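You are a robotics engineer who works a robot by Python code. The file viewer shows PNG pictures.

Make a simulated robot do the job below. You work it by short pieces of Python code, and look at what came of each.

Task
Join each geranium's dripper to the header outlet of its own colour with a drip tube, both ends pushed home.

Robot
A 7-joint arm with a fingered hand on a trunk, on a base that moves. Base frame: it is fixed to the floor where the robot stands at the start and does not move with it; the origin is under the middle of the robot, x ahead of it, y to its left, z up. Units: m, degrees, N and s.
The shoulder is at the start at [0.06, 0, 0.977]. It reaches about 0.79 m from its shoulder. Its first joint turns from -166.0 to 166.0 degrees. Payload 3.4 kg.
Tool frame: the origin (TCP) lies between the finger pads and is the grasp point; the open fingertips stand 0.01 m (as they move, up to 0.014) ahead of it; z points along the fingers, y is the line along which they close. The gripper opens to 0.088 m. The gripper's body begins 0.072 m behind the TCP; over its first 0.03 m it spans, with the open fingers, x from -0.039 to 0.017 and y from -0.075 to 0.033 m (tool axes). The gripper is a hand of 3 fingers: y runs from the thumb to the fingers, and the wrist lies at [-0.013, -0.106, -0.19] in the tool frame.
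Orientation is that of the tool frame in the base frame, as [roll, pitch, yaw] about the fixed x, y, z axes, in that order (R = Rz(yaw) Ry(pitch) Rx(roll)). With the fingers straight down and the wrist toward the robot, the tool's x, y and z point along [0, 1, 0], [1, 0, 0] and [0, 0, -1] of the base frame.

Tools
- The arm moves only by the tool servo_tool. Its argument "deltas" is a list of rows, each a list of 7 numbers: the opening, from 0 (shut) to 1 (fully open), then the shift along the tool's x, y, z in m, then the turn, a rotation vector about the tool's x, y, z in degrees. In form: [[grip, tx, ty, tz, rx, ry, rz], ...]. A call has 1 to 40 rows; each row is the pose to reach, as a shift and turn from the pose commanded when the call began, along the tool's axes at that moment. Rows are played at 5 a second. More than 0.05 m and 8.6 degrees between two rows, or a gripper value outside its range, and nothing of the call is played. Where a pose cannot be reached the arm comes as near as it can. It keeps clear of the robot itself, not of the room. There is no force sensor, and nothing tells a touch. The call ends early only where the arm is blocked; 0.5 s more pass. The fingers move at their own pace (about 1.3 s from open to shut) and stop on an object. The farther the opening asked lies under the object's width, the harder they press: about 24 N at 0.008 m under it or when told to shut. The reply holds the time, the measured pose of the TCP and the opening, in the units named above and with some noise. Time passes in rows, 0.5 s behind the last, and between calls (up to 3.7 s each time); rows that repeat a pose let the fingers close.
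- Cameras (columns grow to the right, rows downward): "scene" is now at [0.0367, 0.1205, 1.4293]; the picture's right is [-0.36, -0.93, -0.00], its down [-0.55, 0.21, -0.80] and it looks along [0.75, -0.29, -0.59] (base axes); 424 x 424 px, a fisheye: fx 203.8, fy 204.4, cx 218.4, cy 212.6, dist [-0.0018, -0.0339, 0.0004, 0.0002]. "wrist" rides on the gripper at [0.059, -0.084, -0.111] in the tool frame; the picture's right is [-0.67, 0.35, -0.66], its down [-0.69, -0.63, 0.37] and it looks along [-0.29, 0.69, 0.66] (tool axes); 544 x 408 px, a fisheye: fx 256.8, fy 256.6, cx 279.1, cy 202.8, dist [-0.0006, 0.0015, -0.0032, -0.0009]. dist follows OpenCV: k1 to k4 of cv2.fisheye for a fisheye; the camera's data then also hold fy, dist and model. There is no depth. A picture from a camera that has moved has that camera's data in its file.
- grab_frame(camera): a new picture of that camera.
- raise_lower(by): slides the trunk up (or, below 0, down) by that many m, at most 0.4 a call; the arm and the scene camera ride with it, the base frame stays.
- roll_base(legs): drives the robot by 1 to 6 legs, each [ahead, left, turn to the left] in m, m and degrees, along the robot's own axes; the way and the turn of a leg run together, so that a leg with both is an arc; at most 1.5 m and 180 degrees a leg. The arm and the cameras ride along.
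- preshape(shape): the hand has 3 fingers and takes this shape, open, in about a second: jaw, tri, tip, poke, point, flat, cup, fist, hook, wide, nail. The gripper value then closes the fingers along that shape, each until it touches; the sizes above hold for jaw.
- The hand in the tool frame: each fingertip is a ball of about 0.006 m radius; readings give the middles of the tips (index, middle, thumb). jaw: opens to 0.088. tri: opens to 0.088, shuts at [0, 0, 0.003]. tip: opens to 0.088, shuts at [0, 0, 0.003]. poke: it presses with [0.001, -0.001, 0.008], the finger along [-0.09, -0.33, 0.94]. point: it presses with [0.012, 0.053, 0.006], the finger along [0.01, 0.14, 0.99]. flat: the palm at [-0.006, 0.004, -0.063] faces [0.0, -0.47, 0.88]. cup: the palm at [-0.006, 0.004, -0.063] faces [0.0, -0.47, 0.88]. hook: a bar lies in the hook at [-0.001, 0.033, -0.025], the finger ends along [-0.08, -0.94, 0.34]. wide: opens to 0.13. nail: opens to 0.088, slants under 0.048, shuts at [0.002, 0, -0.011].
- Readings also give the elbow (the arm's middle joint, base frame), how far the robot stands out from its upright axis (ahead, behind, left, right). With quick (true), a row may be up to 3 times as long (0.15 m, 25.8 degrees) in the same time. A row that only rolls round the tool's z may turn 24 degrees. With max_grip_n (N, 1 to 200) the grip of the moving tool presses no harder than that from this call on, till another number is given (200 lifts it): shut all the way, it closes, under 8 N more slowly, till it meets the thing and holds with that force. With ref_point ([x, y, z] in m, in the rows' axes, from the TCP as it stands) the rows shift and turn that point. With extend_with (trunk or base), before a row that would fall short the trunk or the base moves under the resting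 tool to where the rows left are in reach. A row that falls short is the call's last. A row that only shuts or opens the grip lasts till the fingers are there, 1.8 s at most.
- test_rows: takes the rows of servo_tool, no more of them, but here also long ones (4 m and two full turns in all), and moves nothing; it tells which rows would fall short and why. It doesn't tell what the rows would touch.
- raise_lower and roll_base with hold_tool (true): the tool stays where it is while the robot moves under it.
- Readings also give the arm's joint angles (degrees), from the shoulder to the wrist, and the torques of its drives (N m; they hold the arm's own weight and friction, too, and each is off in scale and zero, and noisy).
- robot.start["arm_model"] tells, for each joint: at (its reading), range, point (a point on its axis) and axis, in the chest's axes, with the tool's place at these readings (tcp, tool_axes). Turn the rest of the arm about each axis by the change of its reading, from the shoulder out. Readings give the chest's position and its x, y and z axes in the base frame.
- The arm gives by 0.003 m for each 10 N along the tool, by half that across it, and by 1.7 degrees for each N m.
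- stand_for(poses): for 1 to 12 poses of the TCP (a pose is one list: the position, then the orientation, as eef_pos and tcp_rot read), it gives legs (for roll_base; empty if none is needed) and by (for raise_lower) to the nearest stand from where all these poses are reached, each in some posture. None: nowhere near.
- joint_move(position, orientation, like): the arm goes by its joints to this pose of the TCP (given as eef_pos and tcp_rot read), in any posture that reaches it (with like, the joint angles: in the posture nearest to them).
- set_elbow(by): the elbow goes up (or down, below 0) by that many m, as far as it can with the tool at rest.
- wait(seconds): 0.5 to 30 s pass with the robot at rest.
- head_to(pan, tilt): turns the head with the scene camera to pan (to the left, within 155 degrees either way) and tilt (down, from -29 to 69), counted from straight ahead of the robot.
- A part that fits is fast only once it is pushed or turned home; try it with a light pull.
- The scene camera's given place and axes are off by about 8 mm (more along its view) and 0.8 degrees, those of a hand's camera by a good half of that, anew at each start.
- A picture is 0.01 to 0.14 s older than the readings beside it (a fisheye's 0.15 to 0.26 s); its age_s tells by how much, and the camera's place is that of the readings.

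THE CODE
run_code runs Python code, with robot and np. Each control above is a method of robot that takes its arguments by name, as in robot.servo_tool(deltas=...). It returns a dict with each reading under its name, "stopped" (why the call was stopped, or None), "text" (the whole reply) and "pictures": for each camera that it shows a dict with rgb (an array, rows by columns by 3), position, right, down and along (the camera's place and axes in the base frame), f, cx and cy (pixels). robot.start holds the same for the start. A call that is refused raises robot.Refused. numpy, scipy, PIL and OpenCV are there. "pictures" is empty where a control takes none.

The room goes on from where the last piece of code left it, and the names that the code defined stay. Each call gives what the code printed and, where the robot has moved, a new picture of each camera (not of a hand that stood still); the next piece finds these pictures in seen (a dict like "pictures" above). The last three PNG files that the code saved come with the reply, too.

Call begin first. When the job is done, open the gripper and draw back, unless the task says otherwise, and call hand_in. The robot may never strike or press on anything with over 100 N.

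Request:
begin()

```text
The code runs in /workdir/runs/start0.
t: 0.0
eef_pos: [0.2759, -0.2933, 1.149]
tcp_rot: [179.8, 0.0, 90.0]
width: 0.0875
shape: jaw
fingertips: [[0.0047, 0.0485, 0.0023], [-0.009, 0.0494, 0.0029], [0.0004, -0.0503, 0.0007]]
joint angles: [54.0, -1.0, -15.7, 78.4, 34.1, 88.3, -66.3]
joint torques: [-0.26, -5.5, 0.03, -4.43, 0.48, -0.13, 0.0]
elbow: [0.0706, -0.0241, 1.2388]
trunk travel left (down, up): [-0.45, 0.14]
robot x, y, heading: [-0.0014, -0.0005, -0.3]
stands out: [0.34, 0.245, 0.241, 0.352]
chest position: [-0.0013, -0.0007, 0.976]
chest axes: [[1.0, 0.0, 0.0007], [0.0, 1.0, -0.0001], [-0.0007, 0.0001, 1.0]]
head pan, tilt: [-21.1, 36.5]
at 0 s; pictures: scene, wrist
```

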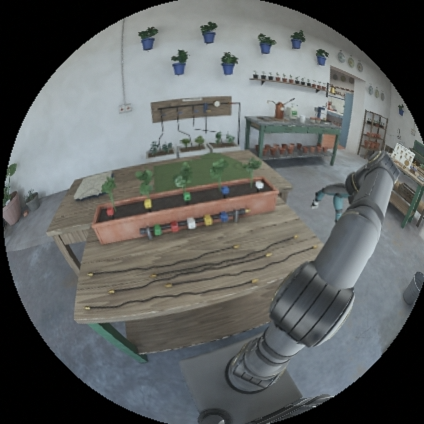

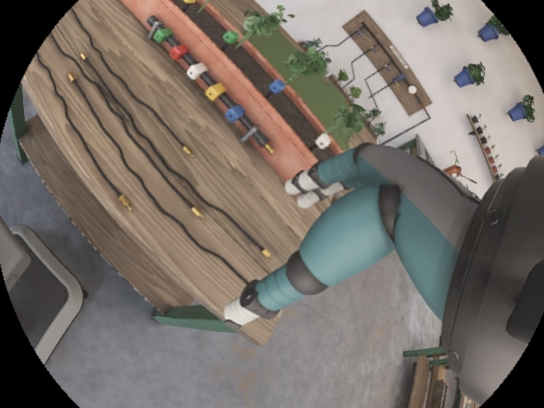

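```python
import cv2, json
from PIL import Image
print(robot.start.keys())
for k,v in robot.start['pictures'].items():
    print(k, {a:(b if a!='rgb' else b.shape) for a,b in v.items()})
print(robot.start['arm_model'])
def save(name, rgb, box=None, s=2):
    if box: rgb=rgb[box[1]:box[3], box[0]:box[2]]
    Image.fromarray(cv2.resize(rgb,None,fx=s,fy=s,interpolation=cv2.INTER_CUBIC)).save(name)
P=robot.start['pictures']
save('a.png',P['scene']['rgb'],(40,130,340,340),4)
save('b.png',P['wrist']['rgb'],(0,0,400,340),3)
```

```text
dict_keys(['stopped', 'text', 't', 'eef_pos', 'tcp_rot', 'width', 'shape', 'fingertips', 'joint angles', 'joint torques', 'elbow', 'trunk travel left (down, up)', 'robot x, y, heading', 'stands out', 'chest position', 'chest axes', 'head pan, tilt', 'pictures', 'arm_model'])
scene {'position': array([0.0367, 0.1205, 1.4293]), 'right': array([-3.607e-01, -9.327e-01, -1.000e-04]), 'down': array([-0.5546,  0.2146, -0.8039]), 'along': array([ 0.7498, -0.2899, -0.5947]), 'f': 203.8, 'cx': 218.4, 'cy': 212.6, 'fy': 204.4, 'dist': array([-0.0018, -0.0339,  0.0004,  0.0002]), 'model': 'fisheye', 'age_s': 0.238, 'rgb': (424, 424, 3)}
wrist {'position': array([ 0.1932, -0.2343,  1.2583]), 'right': array([ 0.3475, -0.6693,  0.6568]), 'down': array([-0.6309, -0.6851, -0.3643]), 'along': array([ 0.6936, -0.2878, -0.6603]), 'f': 256.8, 'cx': 279.1, 'cy': 202.8, 'fy': 256.6, 'dist': array([-0.0006,  0.0015, -0.0032, -0.0009]), 'model': 'fisheye', 'age_s': 0.16, 'rgb': (408, 544, 3)}
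{'at': [53.97, -1.03, -15.7, 78.39, 34.1, 88.33, -66.33], 'range': [[-164.0, 164.0], [-84.0, 118.0], [-147.0, 147.0], [2.0, 147.0], [-164.0, 164.0], [-115.0, 115.0], [-172.0, 172.0]], 'point': [[0.0606, -0.0001, -0.1532], [0.0607, -0.0001, 0.0003], [0.0599, 0.001, 0.0784], [0.07, -0.0285, 0.2612], [0.1009, -0.1125, 0.3163], [0.1723, -0.3059, 0.3623], [0.2144, -0.3059, 0.3064]], 'axis': [[-0.0007, 0.0001, -1.0], [0.8087, 0.5882, -0.0005], [-0.0099, 0.0144, 0.9998], [0.9377, 0.3474, 0.0042], [0.3382, -0.9155, 0.2178], [0.7319, 0.4013, 0.5507], [0.6012, 0.0001, -0.7991]], 'slides': [False, False, False, False, False, False, False], 'tcp': [0.2781, -0.2932, 0.1724], 'tool_axes': [[0.0001, 1.0, 0.0002], [1.0, -0.0001, -0.0008], [-0.0008, 0.0002, -1.0]]}
at 0 s; pictures: a.png, b.png
```

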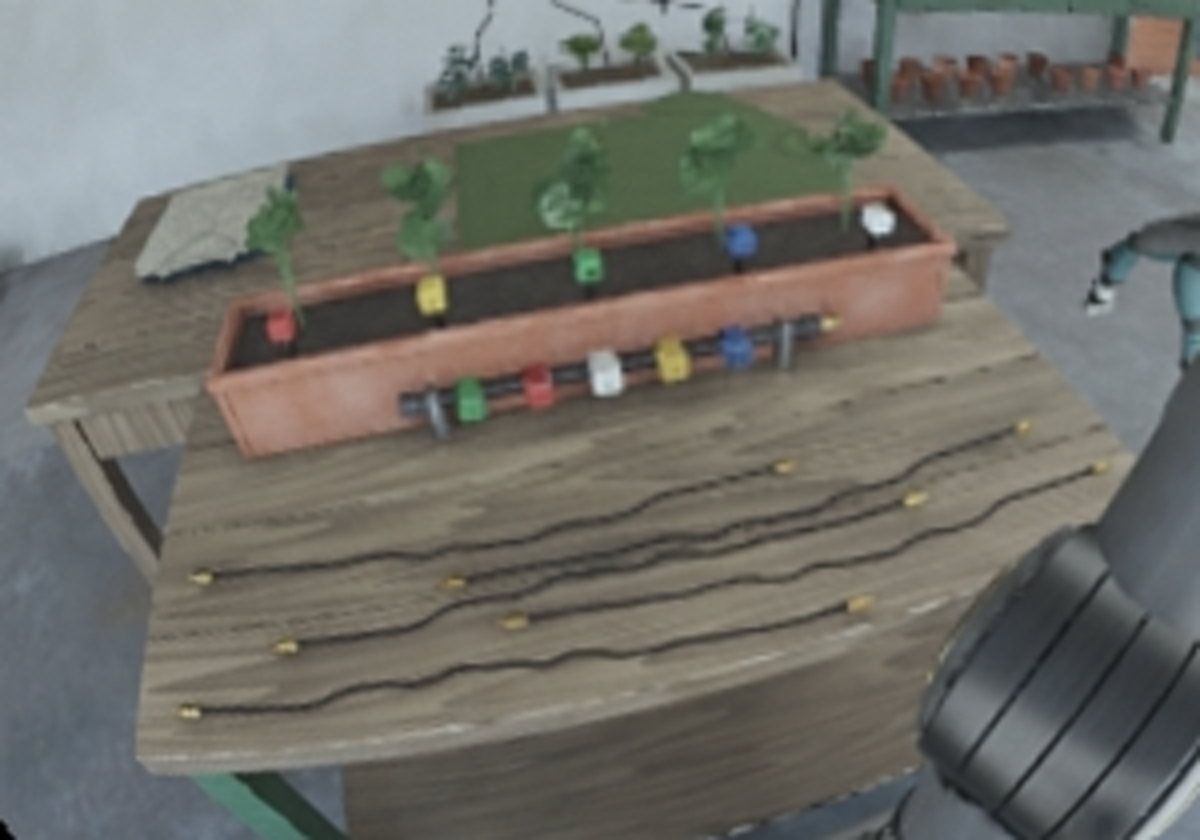

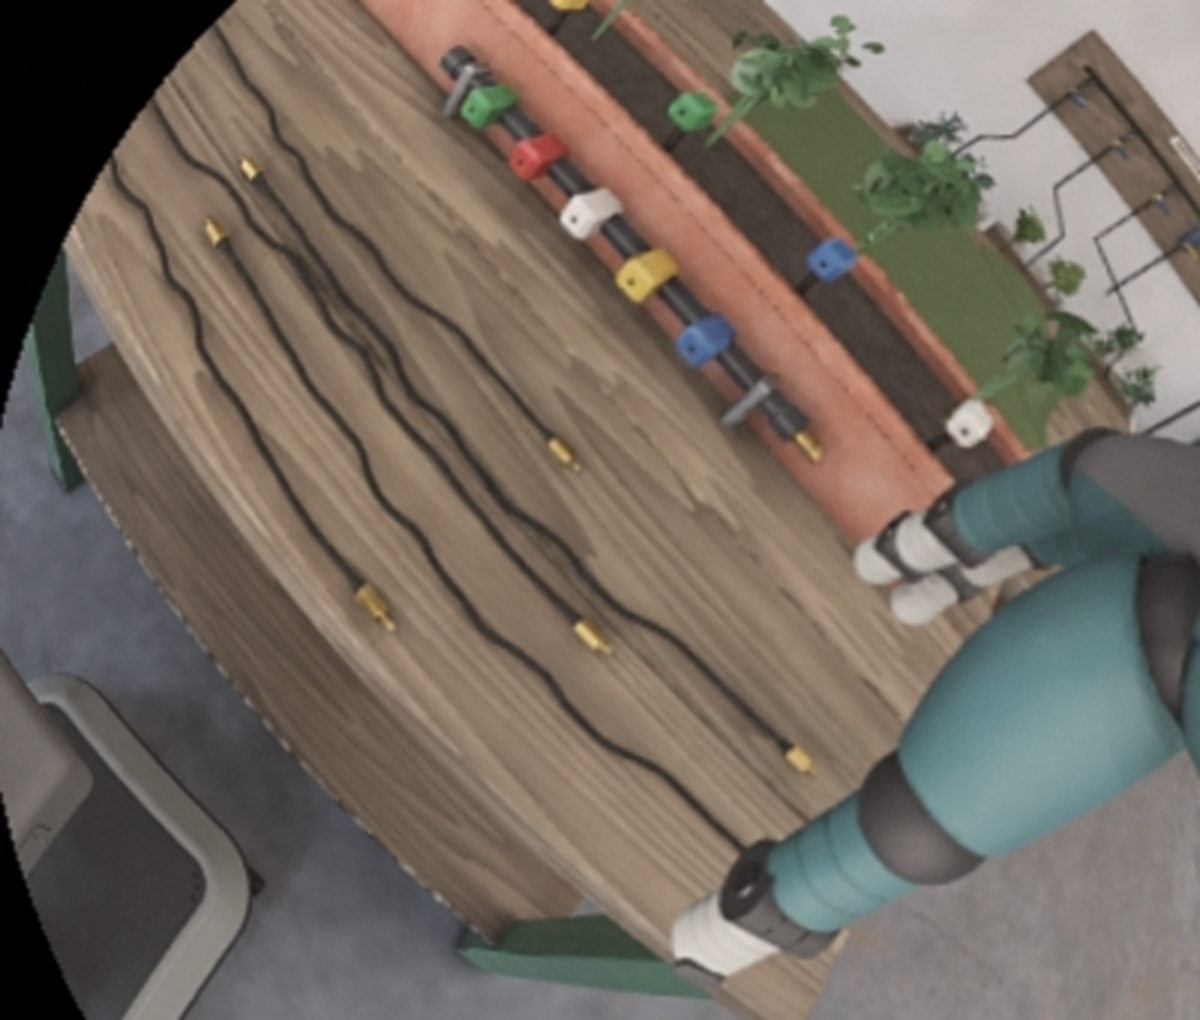

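```python
from scipy.spatial.transform import Rotation as Rot
from scipy.optimize import least_squares
np.set_printoptions(precision=4,suppress=True,linewidth=160)
def camR(c): 
    M=np.stack([c['right'],c['down'],c['along']],1); U,_,V=np.linalg.svd(M); return U@V
def Kof(c): return np.array([[c['f'],0,c['cx']],[0,c['fy'],c['cy']],[0,0,1.]])
def ray(c,uv):
    x=(uv[0]-c['cx'])/c['f']; y=(uv[1]-c['cy'])/c['fy']; td=np.hypot(x,y); k=c['dist']; t=td
    for i in range(20):
        f=t*(1+k[0]*t**2+k[1]*t**4+k[2]*t**6+k[3]*t**8)-td
        t-=f/(1+3*k[0]*t**2+5*k[1]*t**4+7*k[2]*t**6+9*k[3]*t**8)
    d=np.array([np.sin(t)*x/max(td,1e-9),np.sin(t)*y/max(td,1e-9),np.cos(t)])
    return camR(c)@d
def proj(c,p):
    q=(np.asarray(p,float)-c['position'])@camR(c); r=np.hypot(q[...,0],q[...,1]); t=np.arctan2(r,q[...,2]); k=c['dist']
    td=t*(1+k[0]*t**2+k[1]*t**4+k[2]*t**6+k[3]*t**8); r=np.maximum(r,1e-12)
    return np.stack([c['cx']+c['f']*td*q[...,0]/r, c['cy']+c['fy']*td*q[...,1]/r],-1)
def tri(obs):
    A=np.zeros((3,3));b=np.zeros(3)
    for c,uv in obs:
        d=ray(c,uv);M=np.eye(3)-np.outer(d,d);A+=M;b+=M@c['position']
    p=np.linalg.solve(A,b)
    return p,[np.round(proj(c,p)-np.array(uv),1) for c,uv in obs]
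def onz(c,uv,z):
    d=ray(c,uv);return c['position']+d*(z-c['position'][2])/d[2]
S0=P['scene'];W0=P['wrist']
sa=lambda u,v:(40+(u+.5)/4-.5,130+(v+.5)/4-.5)
wa=lambda u,v:((u+.5)/3-.5,(v+.5)/3-.5)
pts={'oG':((470,408),(478,108)),'oR':((538,393),(525,160)),'oW':((606,381),(575,218)),'oY':((674,367),(633,281)),'oB':((738,354),(693,347)),
'dG':((589,268),(686,113)),'dB':((742,243),(825,262)),'dW':((879,222),(966,427)),
't1R':((785,467),(561,452)),'t2L':((455,582),(250,168)),'t2R':((1022,427),(798,759)),'t3R':((915,499),(589,634)),'t4L':((514,622),(214,232)),'t5R':((858,605),(372,603))}
for k,(a,b) in pts.items(): print(k,*tri([(S0,sa(*a)),(W0,wa(*b))]))
```

```text
oG [0.7366 0.1382 0.852 ] [array([-0.1, -0.8]), array([-1. ,  0.8])]
oR [0.7343 0.0608 0.8505] [array([-0.1, -0.4]), array([-0.5,  0.4])]
oW [ 0.7303 -0.0166  0.8475] [array([-0. , -0.3]), array([-0.4,  0.3])]
oY [ 0.7293 -0.0968  0.845 ] [array([-0. , -0.2]), array([-0.3,  0.2])]
oB [ 0.7305 -0.1765  0.8404] [array([-0. , -0.2]), array([-0.3,  0.2])]
dG [ 0.7831 -0.0213  0.9663] [array([ 0. , -0.7]), array([-1. ,  0.6])]
dB [ 0.7794 -0.1999  0.9618] [array([ 0. , -0.8]), array([-1.2,  0.7])]
dW [ 0.7821 -0.3859  0.9546] [array([ 0.1, -1. ]), array([-1.7,  0.7])]
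t1R [ 0.5792 -0.1698  0.7976] [array([-0. , -0.1]), array([-0.1,  0.1])]
t2L [0.5306 0.1917 0.8163] [array([-0. , -0.1]), array([-0.1,  0.1])]
t2R [ 0.5445 -0.48    0.7722] [array([0.2, 0.3]), array([ 0.4, -0.6])]
t3R [ 0.4839 -0.2788  0.7943] [array([0.1, 0.3]), array([ 0.4, -0.5])]
t4L [0.4712 0.1461 0.8122] [array([0.1, 0.2]), array([ 0.2, -0.2])]
t5R [ 0.3863 -0.1581  0.7971] [array([0.3, 0.5]), array([ 0.6, -1.1])]
at 0 s; pictures: none, as the robot has not moved
```

```python
import time
t0=time.time()
rs=[robot.grab_frame(camera='wrist') for i in range(6)]
print(time.time()-t0)
print(rs[0]['text'])
for r in rs:
    c=r['pictures']['wrist']; print(r.get('t'),r.get('eef_pos'),r.get('tcp_rot'),c['position'],c['right'],c['along'])
r=robot.head_to(pan=0,tilt=42)
print(r['text'])
```

```text
5.343803405761719
taken
None None None [ 0.1932 -0.2343  1.2583] [ 0.3475 -0.6693  0.6568] [ 0.6936 -0.2878 -0.6603]
None None None [ 0.1932 -0.2343  1.2583] [ 0.3475 -0.6693  0.6568] [ 0.6936 -0.2878 -0.6603]
None None None [ 0.1932 -0.2343  1.2583] [ 0.3475 -0.6693  0.6568] [ 0.6936 -0.2878 -0.6603]
None None None [ 0.1932 -0.2343  1.2583] [ 0.3475 -0.6693  0.6568] [ 0.6936 -0.2878 -0.6603]
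None None None [ 0.1932 -0.2343  1.2583] [ 0.3475 -0.6693  0.6568] [ 0.6936 -0.2878 -0.6603]
None None None [ 0.1932 -0.2343  1.2583] [ 0.3475 -0.6693  0.6568] [ 0.6936 -0.2878 -0.6603]
t: 1.2
eef_pos: [0.276, -0.2935, 1.1488]
tcp_rot: [179.7, 0.0, 90.0]
width: 0.0875
shape: jaw
fingertips: [[0.0047, 0.0485, 0.0023], [-0.009, 0.0494, 0.0029], [0.0004, -0.0503, 0.0007]]
joint angles: [54.0, -1.0, -15.7, 78.4, 34.1, 88.3, -66.4]
joint torques: [-0.25, -5.39, 0.05, -4.4, 0.47, -0.13, 0.01]
elbow: [0.0706, -0.0241, 1.2388]
trunk travel left (down, up): [-0.45, 0.14]
robot x, y, heading: [-0.0014, -0.0005, -0.3]
stands out: [0.34, 0.245, 0.237, 0.352]
chest position: [-0.0013, -0.0007, 0.976]
chest axes: [[1.0, 0.0, 0.0007], [0.0, 1.0, -0.0001], [-0.0007, 0.0001, 1.0]]
head pan, tilt: [-0.1, 41.9]
at 1 s; pictures: scene, wrist
```

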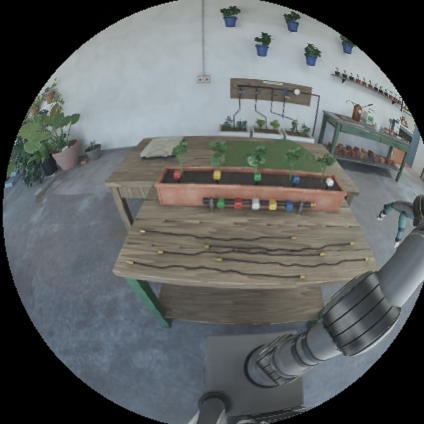

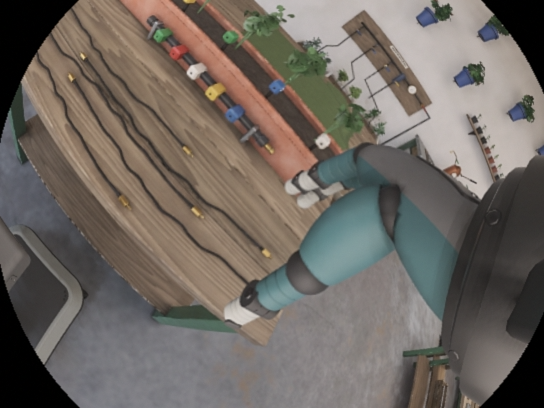

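```python
import pickle
def rpyR(rpy): return Rot.from_euler('xyz',rpy,degrees=True).as_matrix()
def Rrpy(R): return Rot.from_matrix(R).as_euler('xyz',degrees=True)
def Rax(ax,deg): 
    ax=np.array(ax,float); return Rot.from_rotvec(ax/np.linalg.norm(ax)*np.radians(deg)).as_matrix()
X_,Y_,Z_=np.eye(3)
R0=np.array([[0,1,0],[1,0,0],[0,0,-1.]])
class St: pass
st=St(); st.p=np.array(r['eef_pos']); st.R=rpyR(r['tcp_rot']); st.g=1.0; st.last=r
def meas(r=None):
    r=r or st.last
    return np.array(r['eef_pos']),rpyR(r['tcp_rot'])
def sync(r):
    st.last=r; st.p,st.R=meas(r)
def mkrows(wps,step=0.04,astep=7.5,p0=None,Ra=None):
    p0=st.p if p0 is None else p0; Ra=st.R if Ra is None else Ra
    rows=[];pp,RR=p0,Ra
    for p,R,g in wps:
        rv=Rot.from_matrix(RR.T@R).as_rotvec()
        n=max(1,int(np.ceil(np.linalg.norm(p-pp)/step-1e-6)),int(np.ceil(np.degrees(np.linalg.norm(rv))/astep-1e-6)))
        for i in range(1,n+1):
            rows.append((pp+(p-pp)*i/n, RR@Rot.from_rotvec(rv*i/n).as_matrix(), g))
        pp,RR=p,R
    return rows
def rel(rows,p0,Ra):
    return [[float(g)]+[float(a) for a in Ra.T@(p-p0)]+[float(a) for a in np.degrees(Rot.from_matrix(Ra.T@R).as_rotvec())] for p,R,g in rows]
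def brief(r):
    p,R=meas(r)
    print('t',r['t'],'pos',p,'rpy',r['tcp_rot'],'w',r['width'],'err mm',np.round((p-st.p)*1e3,1),'deg',np.round(np.degrees(Rot.from_matrix(R@st.R.T).as_rotvec()),1),'q',r['joint angles'],'stop',r['stopped'])
def path(wps,step=0.04,astep=7.5,quiet=False,**kw):
    wps=[(np.array(p,float),R,g) for p,R,g in wps]
    rows=mkrows(wps,step,astep)
    while rows:
        # keep each call's turn under 170 deg
        n=0
        while n<min(40,len(rows)) and np.degrees(Rot.from_matrix(st.R.T@rows[n][1]).magnitude())<150: n+=1
        ch,rows=rows[:n],rows[n:]
        r=robot.servo_tool(deltas=rel(ch,st.p,st.R),**kw)
        st.last=r; st.p,st.R,st.g=ch[-1]
        p,R=meas(r)
        if r['stopped'] or np.linalg.norm(p-st.p)>0.015:
            print('!! STOP',r['text'][:600]); brief(r); sync(r); raise RuntimeError('stopped')
    if not quiet: brief(r)
    return r
def go(p=None,R=None,g=None,**kw):
    return path([(st.p if p is None else p, st.R if R is None else R, st.g if g is None else g)],**kw)
def test(wps):
    rows=[(np.array(p,float),R,1.0) for p,R in wps]
    r=robot.test_rows(deltas=rel(rows,st.p,st.R)); print(r['text']); return r
shots=[]
def snap(tag=''):
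    r=robot.wait(seconds=0.5); st.last=r
    c=robot.grab_frame(camera='wrist')['pictures']['wrist']
    c=dict(c); c['tp'],c['tR']=meas(r); c['tag']=tag; c['id']=len(shots); c['w']=r['width']; c['tips']=np.array(r['fingertips']); shots.append(c)
    return c
c=snap('start')
test([([0.40,-0.05,1.12],R0),([0.45,0.15,1.05],R0),([0.45,0.35,1.05],R0)])
```

```text
every row is in reach
fingertips at the last pose, as now bent (base frame): [[0.5, 0.355, 1.047], [0.501, 0.341, 1.046], [0.401, 0.35, 1.049]]
at 2 s; pictures: scene, wrist
```

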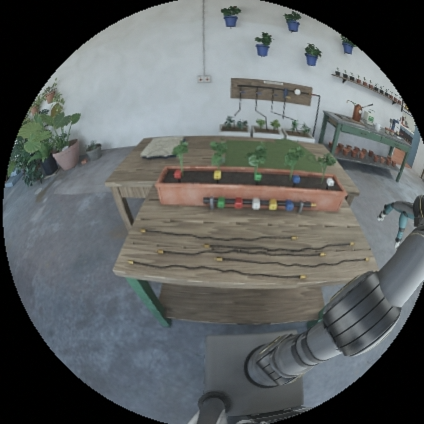

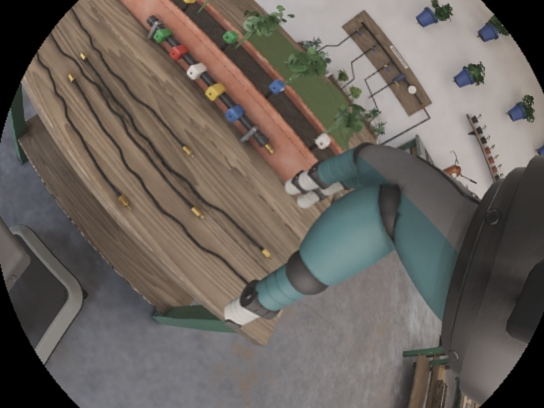

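```python
go([0.42,-0.30,1.02]); snap('s')
go([0.52,-0.28,0.95]); a=snap('s')
go([0.60,-0.15,0.90]); b=snap('s')
go([0.60,-0.02,0.90]); c=snap('s')
save('a.png',a['rgb']);save('b.png',b['rgb']);save('c.png',c['rgb'])
```

```text
t 3.3 pos [ 0.42   -0.2991  1.0184] rpy [179.8, -0.1, 90.0] w 0.0876 err mm [ 0.   0.9 -1.6] deg [0.1 0.1 0. ] q [44.1, 12.8, -7.9, 86.3, 34.7, 60.7, -63.3] stop None
t 5.1 pos [ 0.5215 -0.2802  0.9489] rpy [179.8, 0.0, 90.0] w 0.0876 err mm [ 1.5 -0.2 -1.1] deg [0.  0.1 0. ] q [36.2, 28.0, -4.6, 77.8, 33.6, 49.2, -56.4] stop None
t 7.1 pos [ 0.6001 -0.151   0.8986] rpy [179.8, 0.1, 90.0] w 0.0876 err mm [ 0.1 -1.  -1.4] deg [-0.1  0.1 -0. ] q [17.2, 31.6, -4.5, 82.0, 26.4, 33.9, -38.0] stop None
t 8.9 pos [ 0.601  -0.0192  0.8986] rpy [179.8, 0.1, 89.9] w 0.0876 err mm [ 1.   0.8 -1.4] deg [-0.1  0.1 -0.1] q [-4.2, 25.9, -10.7, 91.2, 15.4, 26.9, -15.3] stop None
at 9 s; pictures: scene, wrist, a.png, b.png, c.png
```

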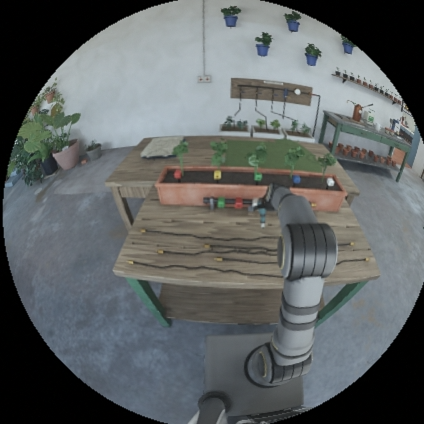

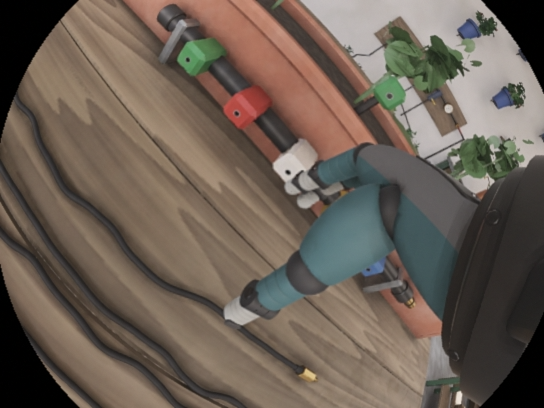

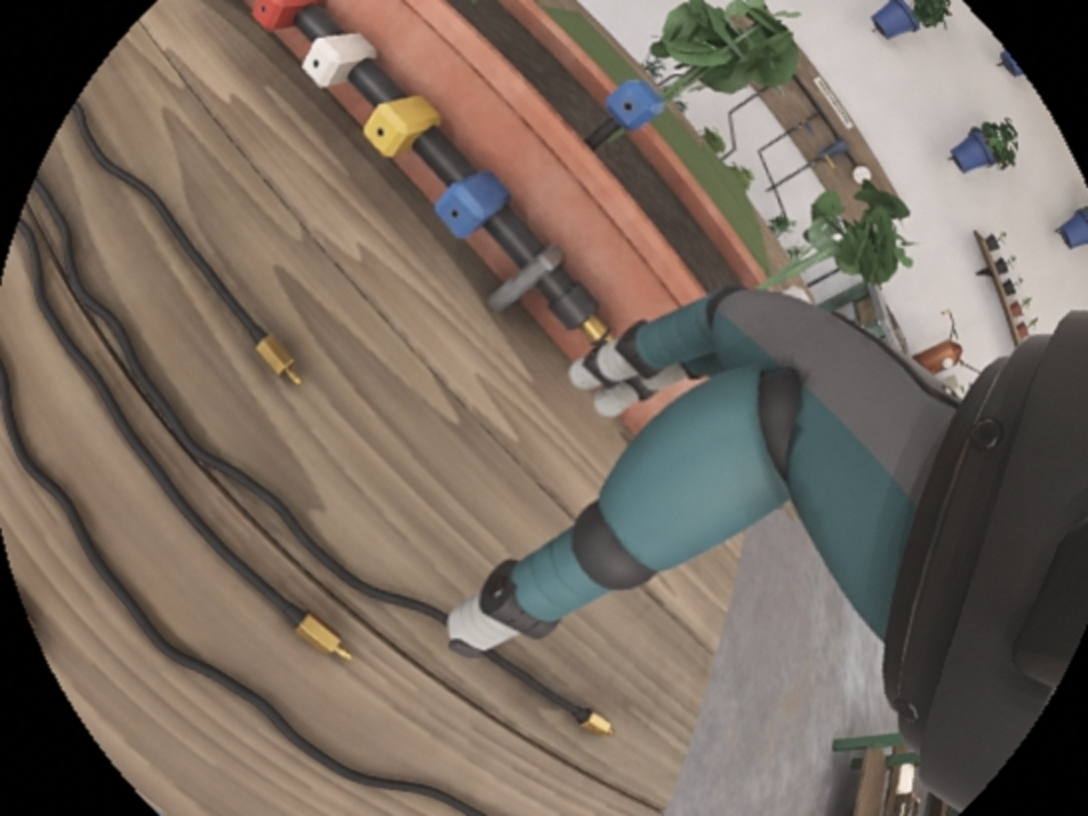

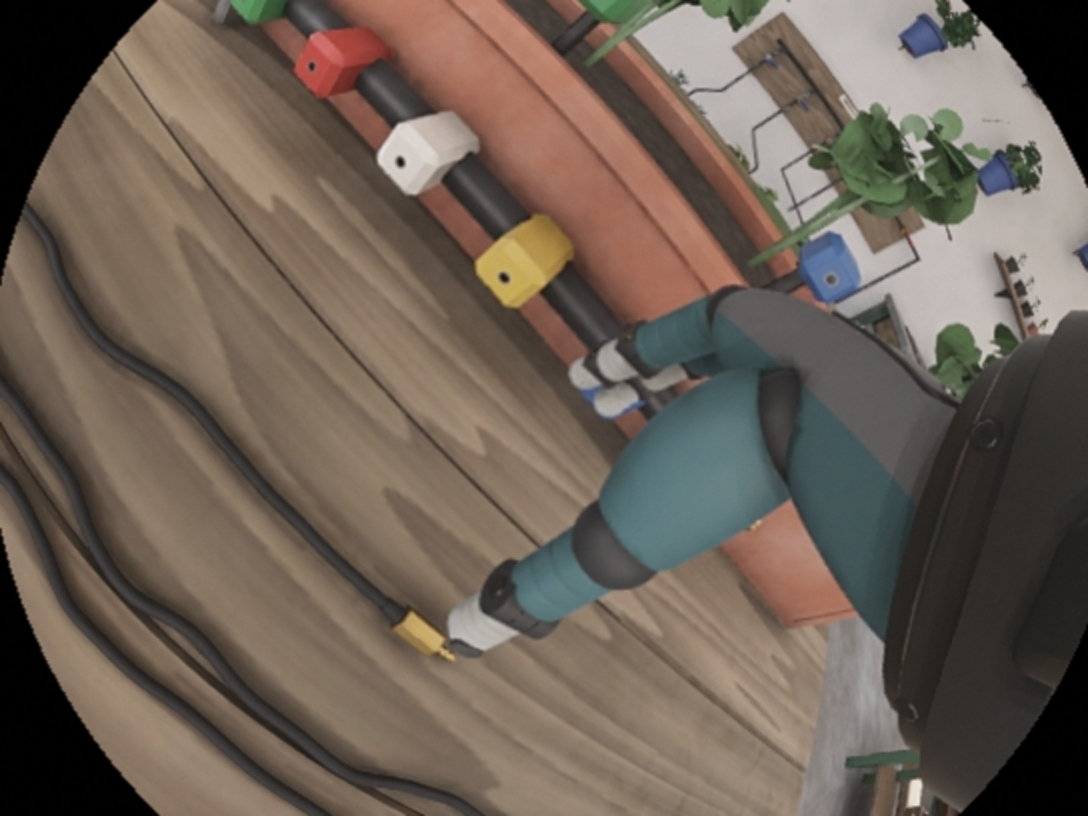

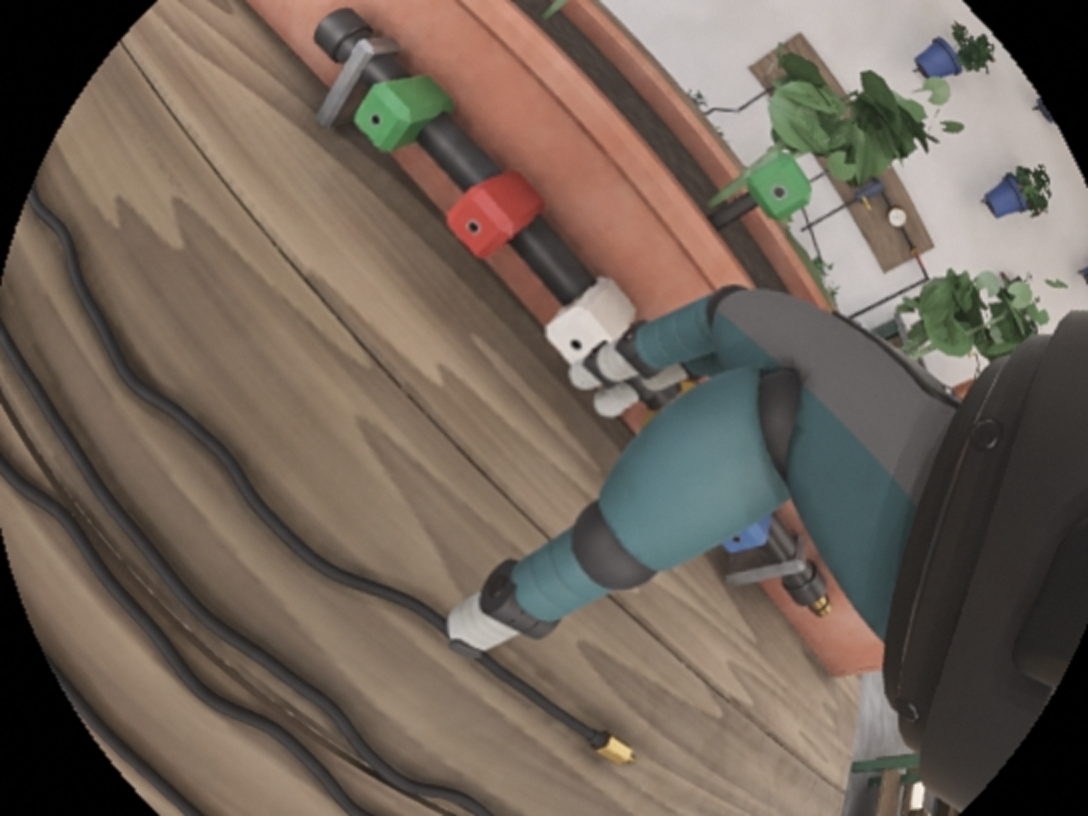

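```python
def Ryaw(a,tilt=0,pitch=0): # a: turn about vertical from R0; tilt about tool x; pitch about tool y
    return Rax(Z_,a)@R0@Rax(X_,tilt)@Rax(Y_,pitch)
L=[([0.60,0.10,0.90],R0),([0.62,0.12,0.98],R0),([0.60,0.25,0.95],R0),([0.58,0.33,0.98],R0),([0.50,0.30,0.92],R0),([0.42,0.30,0.90],Ryaw(-20)),([0.45,0.15,0.92],Ryaw(-30)),([0.55,0.1,0.95],Ryaw(20,15)),([0.58,0.0,0.95],Ryaw(50)),([0.60,-0.1,0.92],Ryaw(80)),([0.60,-0.25,0.95],Ryaw(60,0,-20)),([0.58,-0.35,0.98],Ryaw(30)),([0.48,-0.42,0.92],Ryaw(0))]
test(L)
for p,R in L:
    go(p,R); snap('s')
def sheet(name,cs,nc=3,s=1):
    ims=[cv2.resize(c['rgb'] if isinstance(c,dict) else c,None,fx=s,fy=s,interpolation=cv2.INTER_CUBIC) for c in cs]
    while len(ims)%nc: ims.append(np.zeros_like(ims[0]))
    Image.fromarray(np.vstack([np.hstack(ims[i:i+nc]) for i in range(0,len(ims),nc)])).save(name)
sheet('a.png',shots[5:11]);sheet('b.png',shots[11:17])
```

```text
would fall short: row 10, 11, 12, 13 (row 10: the arm is stretched; short by 0.013 m and 3.0 degrees; another posture of the arm reaches the last pose; with extend_with the robot looks for a place from which the rows are in reach)
fingertips at the last pose, as now bent (base frame): [[0.529, -0.415, 0.917], [0.53, -0.429, 0.916], [0.43, -0.42, 0.919]]
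t 10.5 pos [0.6016 0.1024 0.8964] rpy [179.8, 0.1, 89.9] w 0.0876 err mm [ 1.6  2.4 -3.6] deg [-0.1 -0.2 -0.1] q [-26.5, 28.5, -19.5, 88.8, 3.6, 27.7, 9.7] stop None
t 12.9 pos [0.62   0.1177 0.9795] rpy [-179.5, 0.1, 90.0] w 0.0876 err mm [ 0.  -2.3 -0.5] deg [-0.1  0.5 -0. ] q [-26.1, 29.9, -19.4, 70.9, 3.2, 44.6, 10.6] stop None
t 14.7 pos [0.5999 0.2511 0.9483] rpy [-179.5, 0.2, 89.9] w 0.0876 err mm [-0.1  1.1 -1.7] deg [-0.2  0.5 -0.1] q [-41.4, 38.7, -21.8, 63.4, -4.1, 47.1, 30.0] stop None
t 16.2 pos [0.5773 0.3287 0.9776] rpy [-179.5, 0.2, 89.9] w 0.0876 err mm [-2.7 -1.3 -2.4] deg [-0.2  0.5 -0.1] q [-46.5, 47.1, -21.7, 44.0, -5.5, 60.6, 37.1] stop None
t 17.9 pos [0.5    0.2997 0.9185] rpy [-179.7, 0.0, 90.0] w 0.0876 err mm [ 0.  -0.3 -1.5] deg [ 0.   0.3 -0. ] q [-64.0, 27.9, -30.8, 87.9, -13.6, 39.3, 48.3] stop None
t 19.4 pos [0.4207 0.3006 0.9013] rpy [180.0, 0.3, 70.0] w 0.0876 err mm [0.7 0.6 1.3] deg [-0.3  0.1 -0. ] q [-84.4, 25.6, -40.3, 97.7, -23.5, 50.5, 82.2] stop None
t 21.6 pos [0.4513 0.1499 0.9192] rpy [-179.5, 0.2, 59.8] w 0.0876 err mm [ 1.3 -0.1 -0.8] deg [ 0.1  0.5 -0.2] q [-79.6, 10.1, -50.1, 112.5, -33.3, 47.3, 81.3] stop None
t 24.0 pos [0.5501 0.1012 0.9475] rpy [-164.8, -0.1, 110.1] w 0.0876 err mm [ 0.1  1.2 -2.5] deg [0.  0.2 0.1] q [-28.2, 27.3, -27.0, 78.1, 20.9, 57.1, -22.3] stop None
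t 26.0 pos [0.5801 0.0008 0.9495] rpy [179.8, -0.3, 140.0] w 0.0876 err mm [ 0.1  0.8 -0.5] deg [ 0.3  0.1 -0. ] q [1.7, 31.3, -13.7, 73.9, 45.0, 64.1, -78.7] stop None
!! STOP t: 27.9
eef_pos: [0.595, -0.0857, 0.9234]
tcp_rot: [-179.9, -0.3, 166.4]
width: 0.0876
shape: jaw
fingertips: [[0.0047, 0.0485, 0.0023], [-0.009, 0.0494, 0.0029], [0.0004, -0.0503, 0.0007]]
joint angles: [19.1, 69.2, -8.8, 12.8, 45.7, 101.1, -90.9]
joint torques: [-0.4, -14.13, 0.17, -4.05, 0.49, -0.02, 0.05]
elbow: [0.3009, -0.0912, 1.0354]
out of reach, approached as far as the arm can: row 4 (row 4: the arm is stretched; short by 0.014 m and 4.0 degrees)
joints allow a turn about the tool's z of: [0.0, 0.0]
trunk travel left (down, up): [-0.45, 0.14]
robot x, y, heading: [-0.0014, -0.0005, 
t 27.9 pos [ 0.595  -0.0857  0.9234] rpy [-179.9, -0.3, 166.4] w 0.0876 err mm [-5.  14.3  3.4] deg [-0.   0.3 -3.6] q [19.1, 69.2, -8.8, 12.8, 45.7, 101.1, -90.9] stop None
Traceback (most recent call last):
  File "code6", line 7, in <module>
    go(p,R); snap('s')
    ~~^^^^^
  File "code4", line 47, in go
    return path([(st.p if p is None else p, st.R if R is None else R, st.g if g is None else g)],**kw)
  File "code4", line 43, in path
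    print('!! STOP',r['text'][:600]); brief(r); sync(r); raise RuntimeError('stopped')
                                                         ^^^^^^^^^^^^^^^^^^^^^^^^^^^^^
RuntimeError: stopped
at 28 s; pictures: scene, wrist
```

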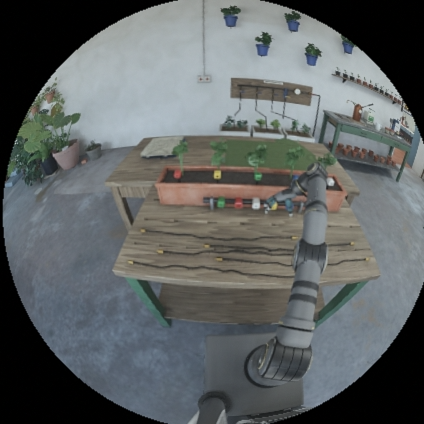

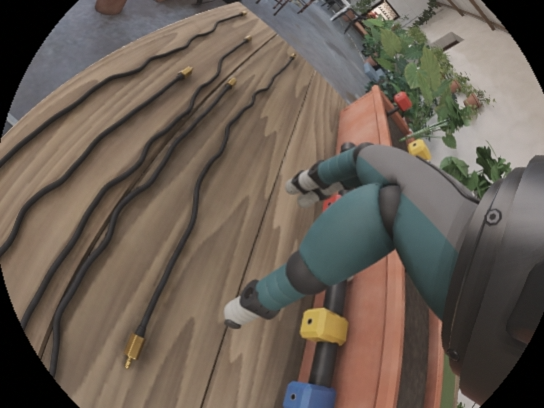

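```python
snap('s')
L=[([0.53,-0.08,0.93],Ryaw(70)),([0.52,-0.20,0.95],Ryaw(50,0,-20)),([0.54,-0.33,0.98],Ryaw(10)),([0.48,-0.42,0.92],Ryaw(0))]
rr=test(L)
if 'every row' in rr['text']:
  for p,R in L:
    go(p,R); snap('s')
def sheet(name,cs,nc=3,s=1):
    ims=[cv2.resize(c['rgb'] if isinstance(c,dict) else c,None,fx=s,fy=s,interpolation=cv2.INTER_CUBIC) for c in cs]
    while len(ims)%nc: ims.append(np.zeros_like(ims[0]))
    Image.fromarray(np.vstack([np.hstack(ims[i:i+nc]) for i in range(0,len(ims),nc)])).save(name)
sheet('a.png',shots[5:11]);sheet('b.png',shots[11:17])
for c in shots:
    print(c['id'],c['tR'].T@(c['position']-c['tp']),np.degrees(Rot.from_matrix(c['tR'].T@camR(c)).as_rotvec()))
```

```text
every row is in reach
fingertips at the last pose, as now bent (base frame): [[0.53, -0.416, 0.917], [0.531, -0.43, 0.916], [0.431, -0.42, 0.918]]
t 29.6 pos [ 0.5327 -0.0804  0.9301] rpy [179.8, -0.1, 159.8] w 0.0876 err mm [ 2.7 -0.4  0.1] deg [ 0.2  0.  -0.2] q [13.2, 35.4, -14.2, 71.3, 45.8, 81.8, -105.1] stop None
t 32.0 pos [ 0.5213 -0.1993  0.9491] rpy [-179.9, 19.9, 139.8] w 0.0876 err mm [ 1.3  0.7 -0.9] deg [-0.   0.1 -0.2] q [20.3, 22.6, -18.4, 88.3, 51.7, 59.0, -116.1] stop None
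t 34.2 pos [ 0.5419 -0.3316  0.98  ] rpy [179.9, -0.4, 99.6] w 0.0876 err mm [ 1.9 -1.6  0. ] deg [ 0.4 -0.  -0.4] q [32.3, 49.3, -28.7, 41.7, 54.4, 75.1, -64.2] stop None
t 35.9 pos [ 0.4803 -0.4202  0.9178] rpy [179.8, -0.1, 90.0] w 0.0876 err mm [ 0.3 -0.2 -2.2] deg [ 0.1 -0.2 -0. ] q [41.9, 52.9, -27.9, 47.1, 57.1, 68.6, -70.9] stop None
0 [ 0.059  -0.0822 -0.1097] [-41.6419  46.4418 130.9012]
1 [ 0.0589 -0.0846 -0.1109] [-41.4687  46.6966 130.8411]
2 [ 0.0583 -0.0854 -0.1113] [-41.3692  46.4511 130.903 ]
3 [ 0.0598 -0.0845 -0.1093] [-41.5146  46.665  130.8486]
4 [ 0.058  -0.0844 -0.1106] [-41.553   46.6973 130.8279]
5 [ 0.0571 -0.084  -0.1095] [-41.7091  46.9636 130.7898]
6 [ 0.0596 -0.0848 -0.1098] [-41.6979  46.8541 130.6939]
7 [ 0.057  -0.0845 -0.1113] [-41.4938  46.8513 130.7302]
8 [ 0.0584 -0.0833 -0.112 ] [-41.6978  46.9802 130.7751]
9 [ 0.0582 -0.0847 -0.1105] [-41.5907  46.899  130.822 ]
10 [ 0.059  -0.0838 -0.1109] [-41.6218  46.7737 130.8166]
11 [ 0.0582 -0.085  -0.1118] [-41.5972  46.8554 130.8305]
12 [ 0.0577 -0.085  -0.1102] [-41.4779  46.9176 130.7495]
13 [ 0.0578 -0.0851 -0.1095] [-41.4625  46.6984 130.8072]
14 [ 0.0587 -0.0859 -0.11  ] [-41.7991  46.8042 130.7453]
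15 [ 0.0602 -0.0851 -0.1102] [-41.8101  46.7362 130.7473]
16 [ 0.0565 -0.085  -0.1108] [-41.5641  46.8895 130.9917]
17 [ 0.0597 -0.0853 -0.1103] [-41.7458  46.5514 130.7342]
18 [ 0.0579 -0.0838 -0.1121] [-41.5259  46.73   130.7254]
at 36 s; pictures: scene, wrist, a.png, b.png
```

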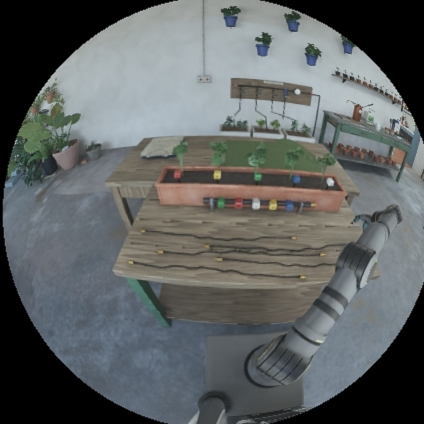

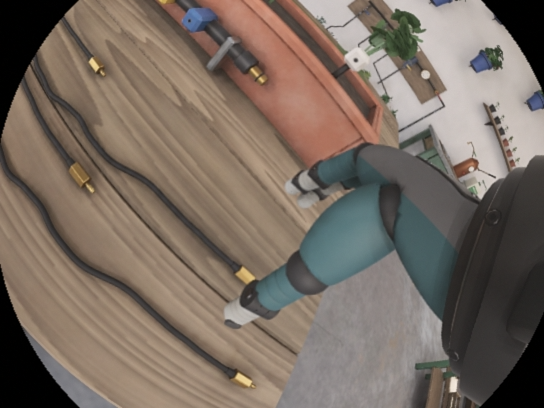

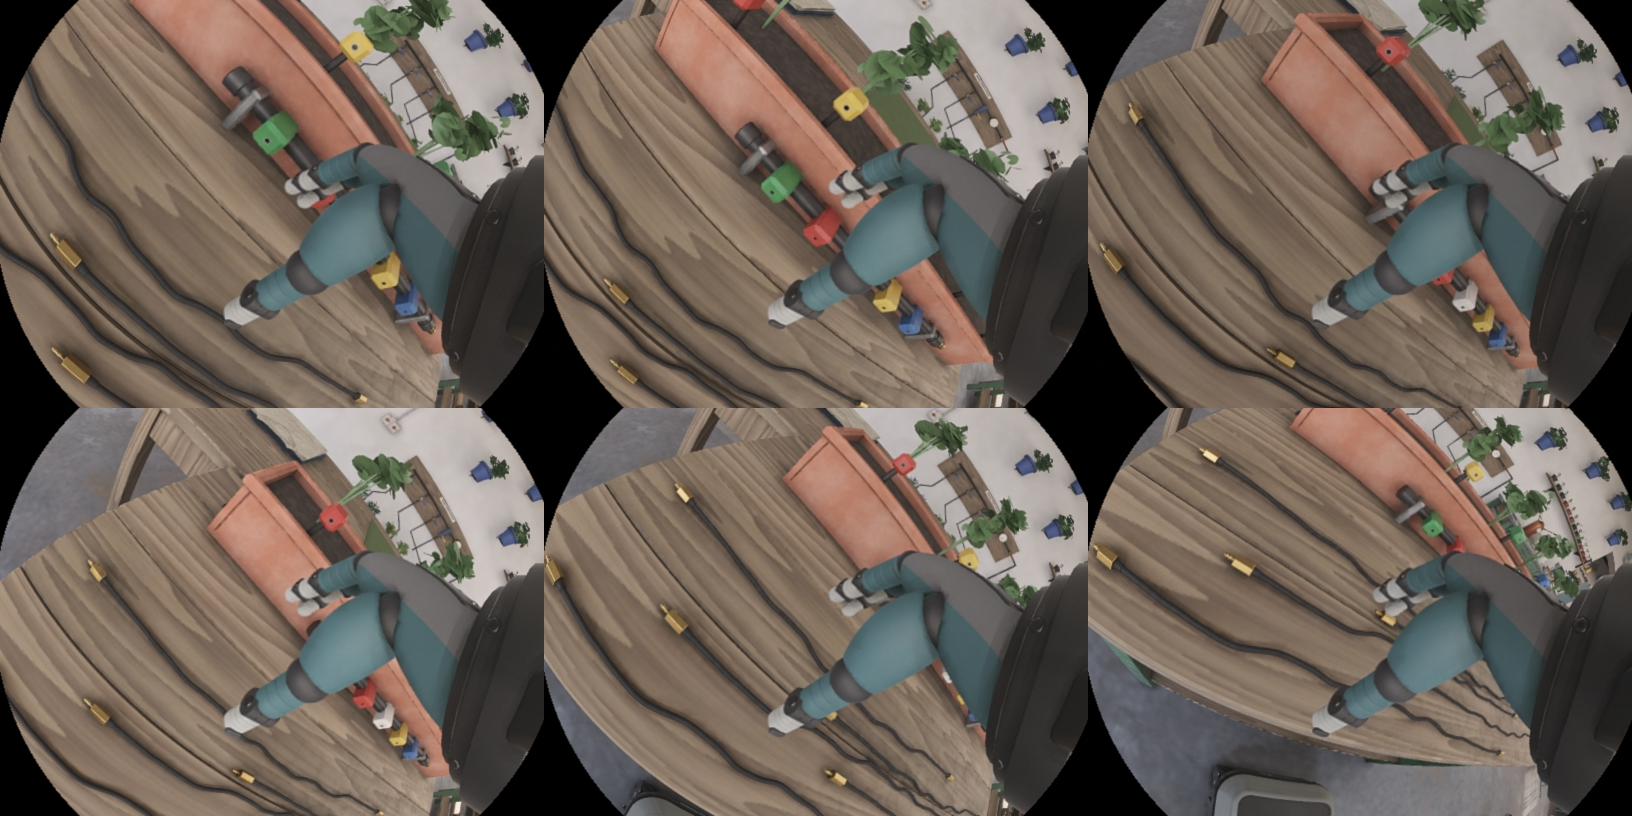

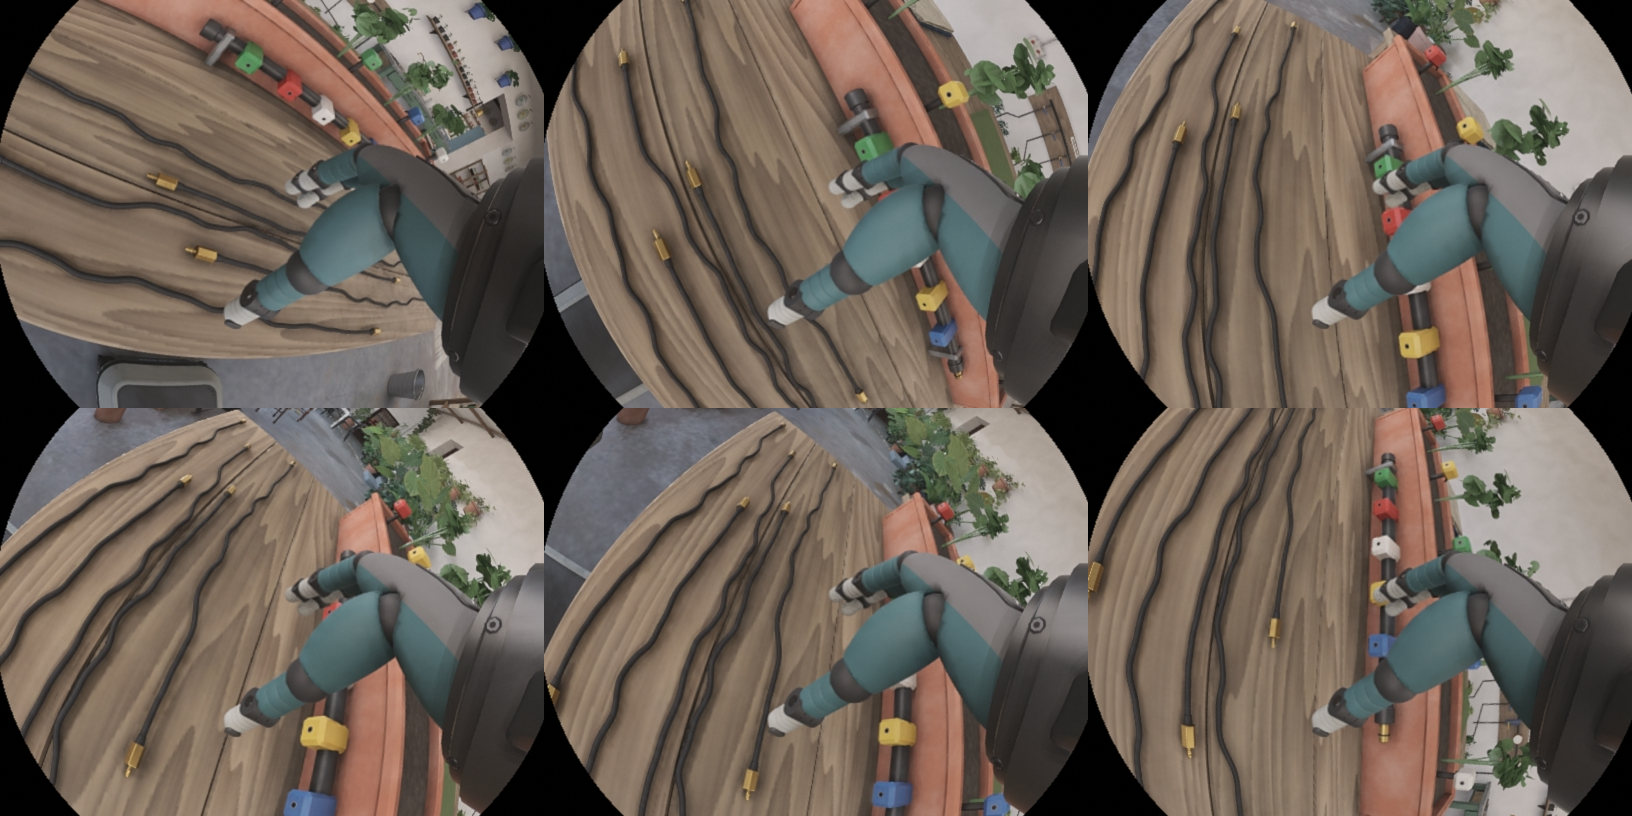

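```python
import scipy.sparse as sp
def rays(c,uv):
    uv=np.asarray(uv,float).reshape(-1,2)
    x=(uv[:,0]-c['cx'])/c['f']; y=(uv[:,1]-c['cy'])/c['fy']; td=np.hypot(x,y); k=c['dist']; t=td.copy()
    for i in range(12):
        t-=(t*(1+k[0]*t**2+k[1]*t**4+k[2]*t**6+k[3]*t**8)-td)/(1+3*k[0]*t**2+5*k[1]*t**4+7*k[2]*t**6+9*k[3]*t**8)
    td=np.maximum(td,1e-9)
    return np.stack([np.sin(t)*x/td,np.sin(t)*y/td,np.cos(t)],1)@camR(c).T
stack=np.stack([c['rgb'] for c in shots[:19]]).astype(np.float32)
mask=np.ones((408,544),np.uint8)*255
cv2.fillPoly(mask,[np.array([[215,310],[250,275],[295,245],[315,215],[280,200],[282,175],[350,138],[400,140],[480,190],[500,160],[544,145],[544,408],[460,408],[435,330],[385,265],[325,300],[270,325],[225,335]])],0)
yy,xx=np.mgrid[:408,:544]
dark=(stack.mean((0,3))<25).astype(np.uint8); mask[cv2.dilate(dark,np.ones((11,11)))>0]=0
sift=cv2.SIFT_create(contrastThreshold=0.012,edgeThreshold=8,enable_precise_upscale=True)
def feats(c):
    if 'kp' not in c:
        kp,de=sift.detectAndCompute(cv2.cvtColor(c['rgb'],cv2.COLOR_RGB2GRAY),mask)
        de=np.sqrt(de/de.sum(1,keepdims=True))
        c['kp']=np.array([k.pt for k in kp]);c['de']=de;c['ks']=np.array([k.size for k in kp])
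    return c['kp'],c['de']
def match(a,b,tol=0.02):
    ka,da=feats(a);kb,db=feats(b)
    ra,rb=rays(a,ka),rays(b,kb); t=b['position']-a['position']; t/=np.linalg.norm(t)
    n=np.cross(ra,t); n/=np.linalg.norm(n,axis=1,keepdims=True)
    E=np.abs(n@rb.T); D=np.sqrt(np.maximum(2-2*da@db.T,0))
    D=np.where((E<tol)&((ra@t)[:,None]>(rb@t)[None,:]-0.01),D,9)
    j=D.argmin(1); i2=D.argmin(0); s=np.partition(D,1,axis=1)
    ok=(i2[j]==np.arange(len(j)))&(s[:,0]<0.42)&(s[:,0]<0.75*s[:,1])
    return [(i,j[i]) for i in np.where(ok)[0]]
def tracks(cs):
    par={}
    def f(x):
        while par.setdefault(x,x)!=x: x=par[x]
        return x
    for i in range(len(cs)):
        for j in range(i+1,len(cs)):
            if np.linalg.norm(cs[i]['position']-cs[j]['position'])<0.01: continue
            for a,b in match(cs[i],cs[j]): par[f((i,a))]=f((j,b))
    G={}
    for x in list(par): G.setdefault(f(x),[]).append(x)
    T=[]
    for g in G.values():
        if len(g)<3 or len(set(i for i,_ in g))<len(g): continue
        obs=[(cs[i],cs[i]['kp'][a]) for i,a in g]
        p,e=tri(obs)
        if np.abs(e).max()<5 and np.linalg.norm(p)<8: T.append((p,[(i,cs[i]['kp'][a]) for i,a in g]))
    return T
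cs=shots[:19]
print([len(feats(c)[0]) for c in cs])
T=tracks(cs); print(len(T),sum(len(t[1]) for t in T), sum(np.linalg.norm(t[0])<1.4 for t in T))
```

```text
[1305, 1332, 1235, 998, 1004, 982, 1113, 1042, 1214, 1099, 1123, 1099, 934, 895, 1047, 1067, 889, 1182, 1054]
702 2830 465
at 36 s; pictures: none, as the robot has not moved
```

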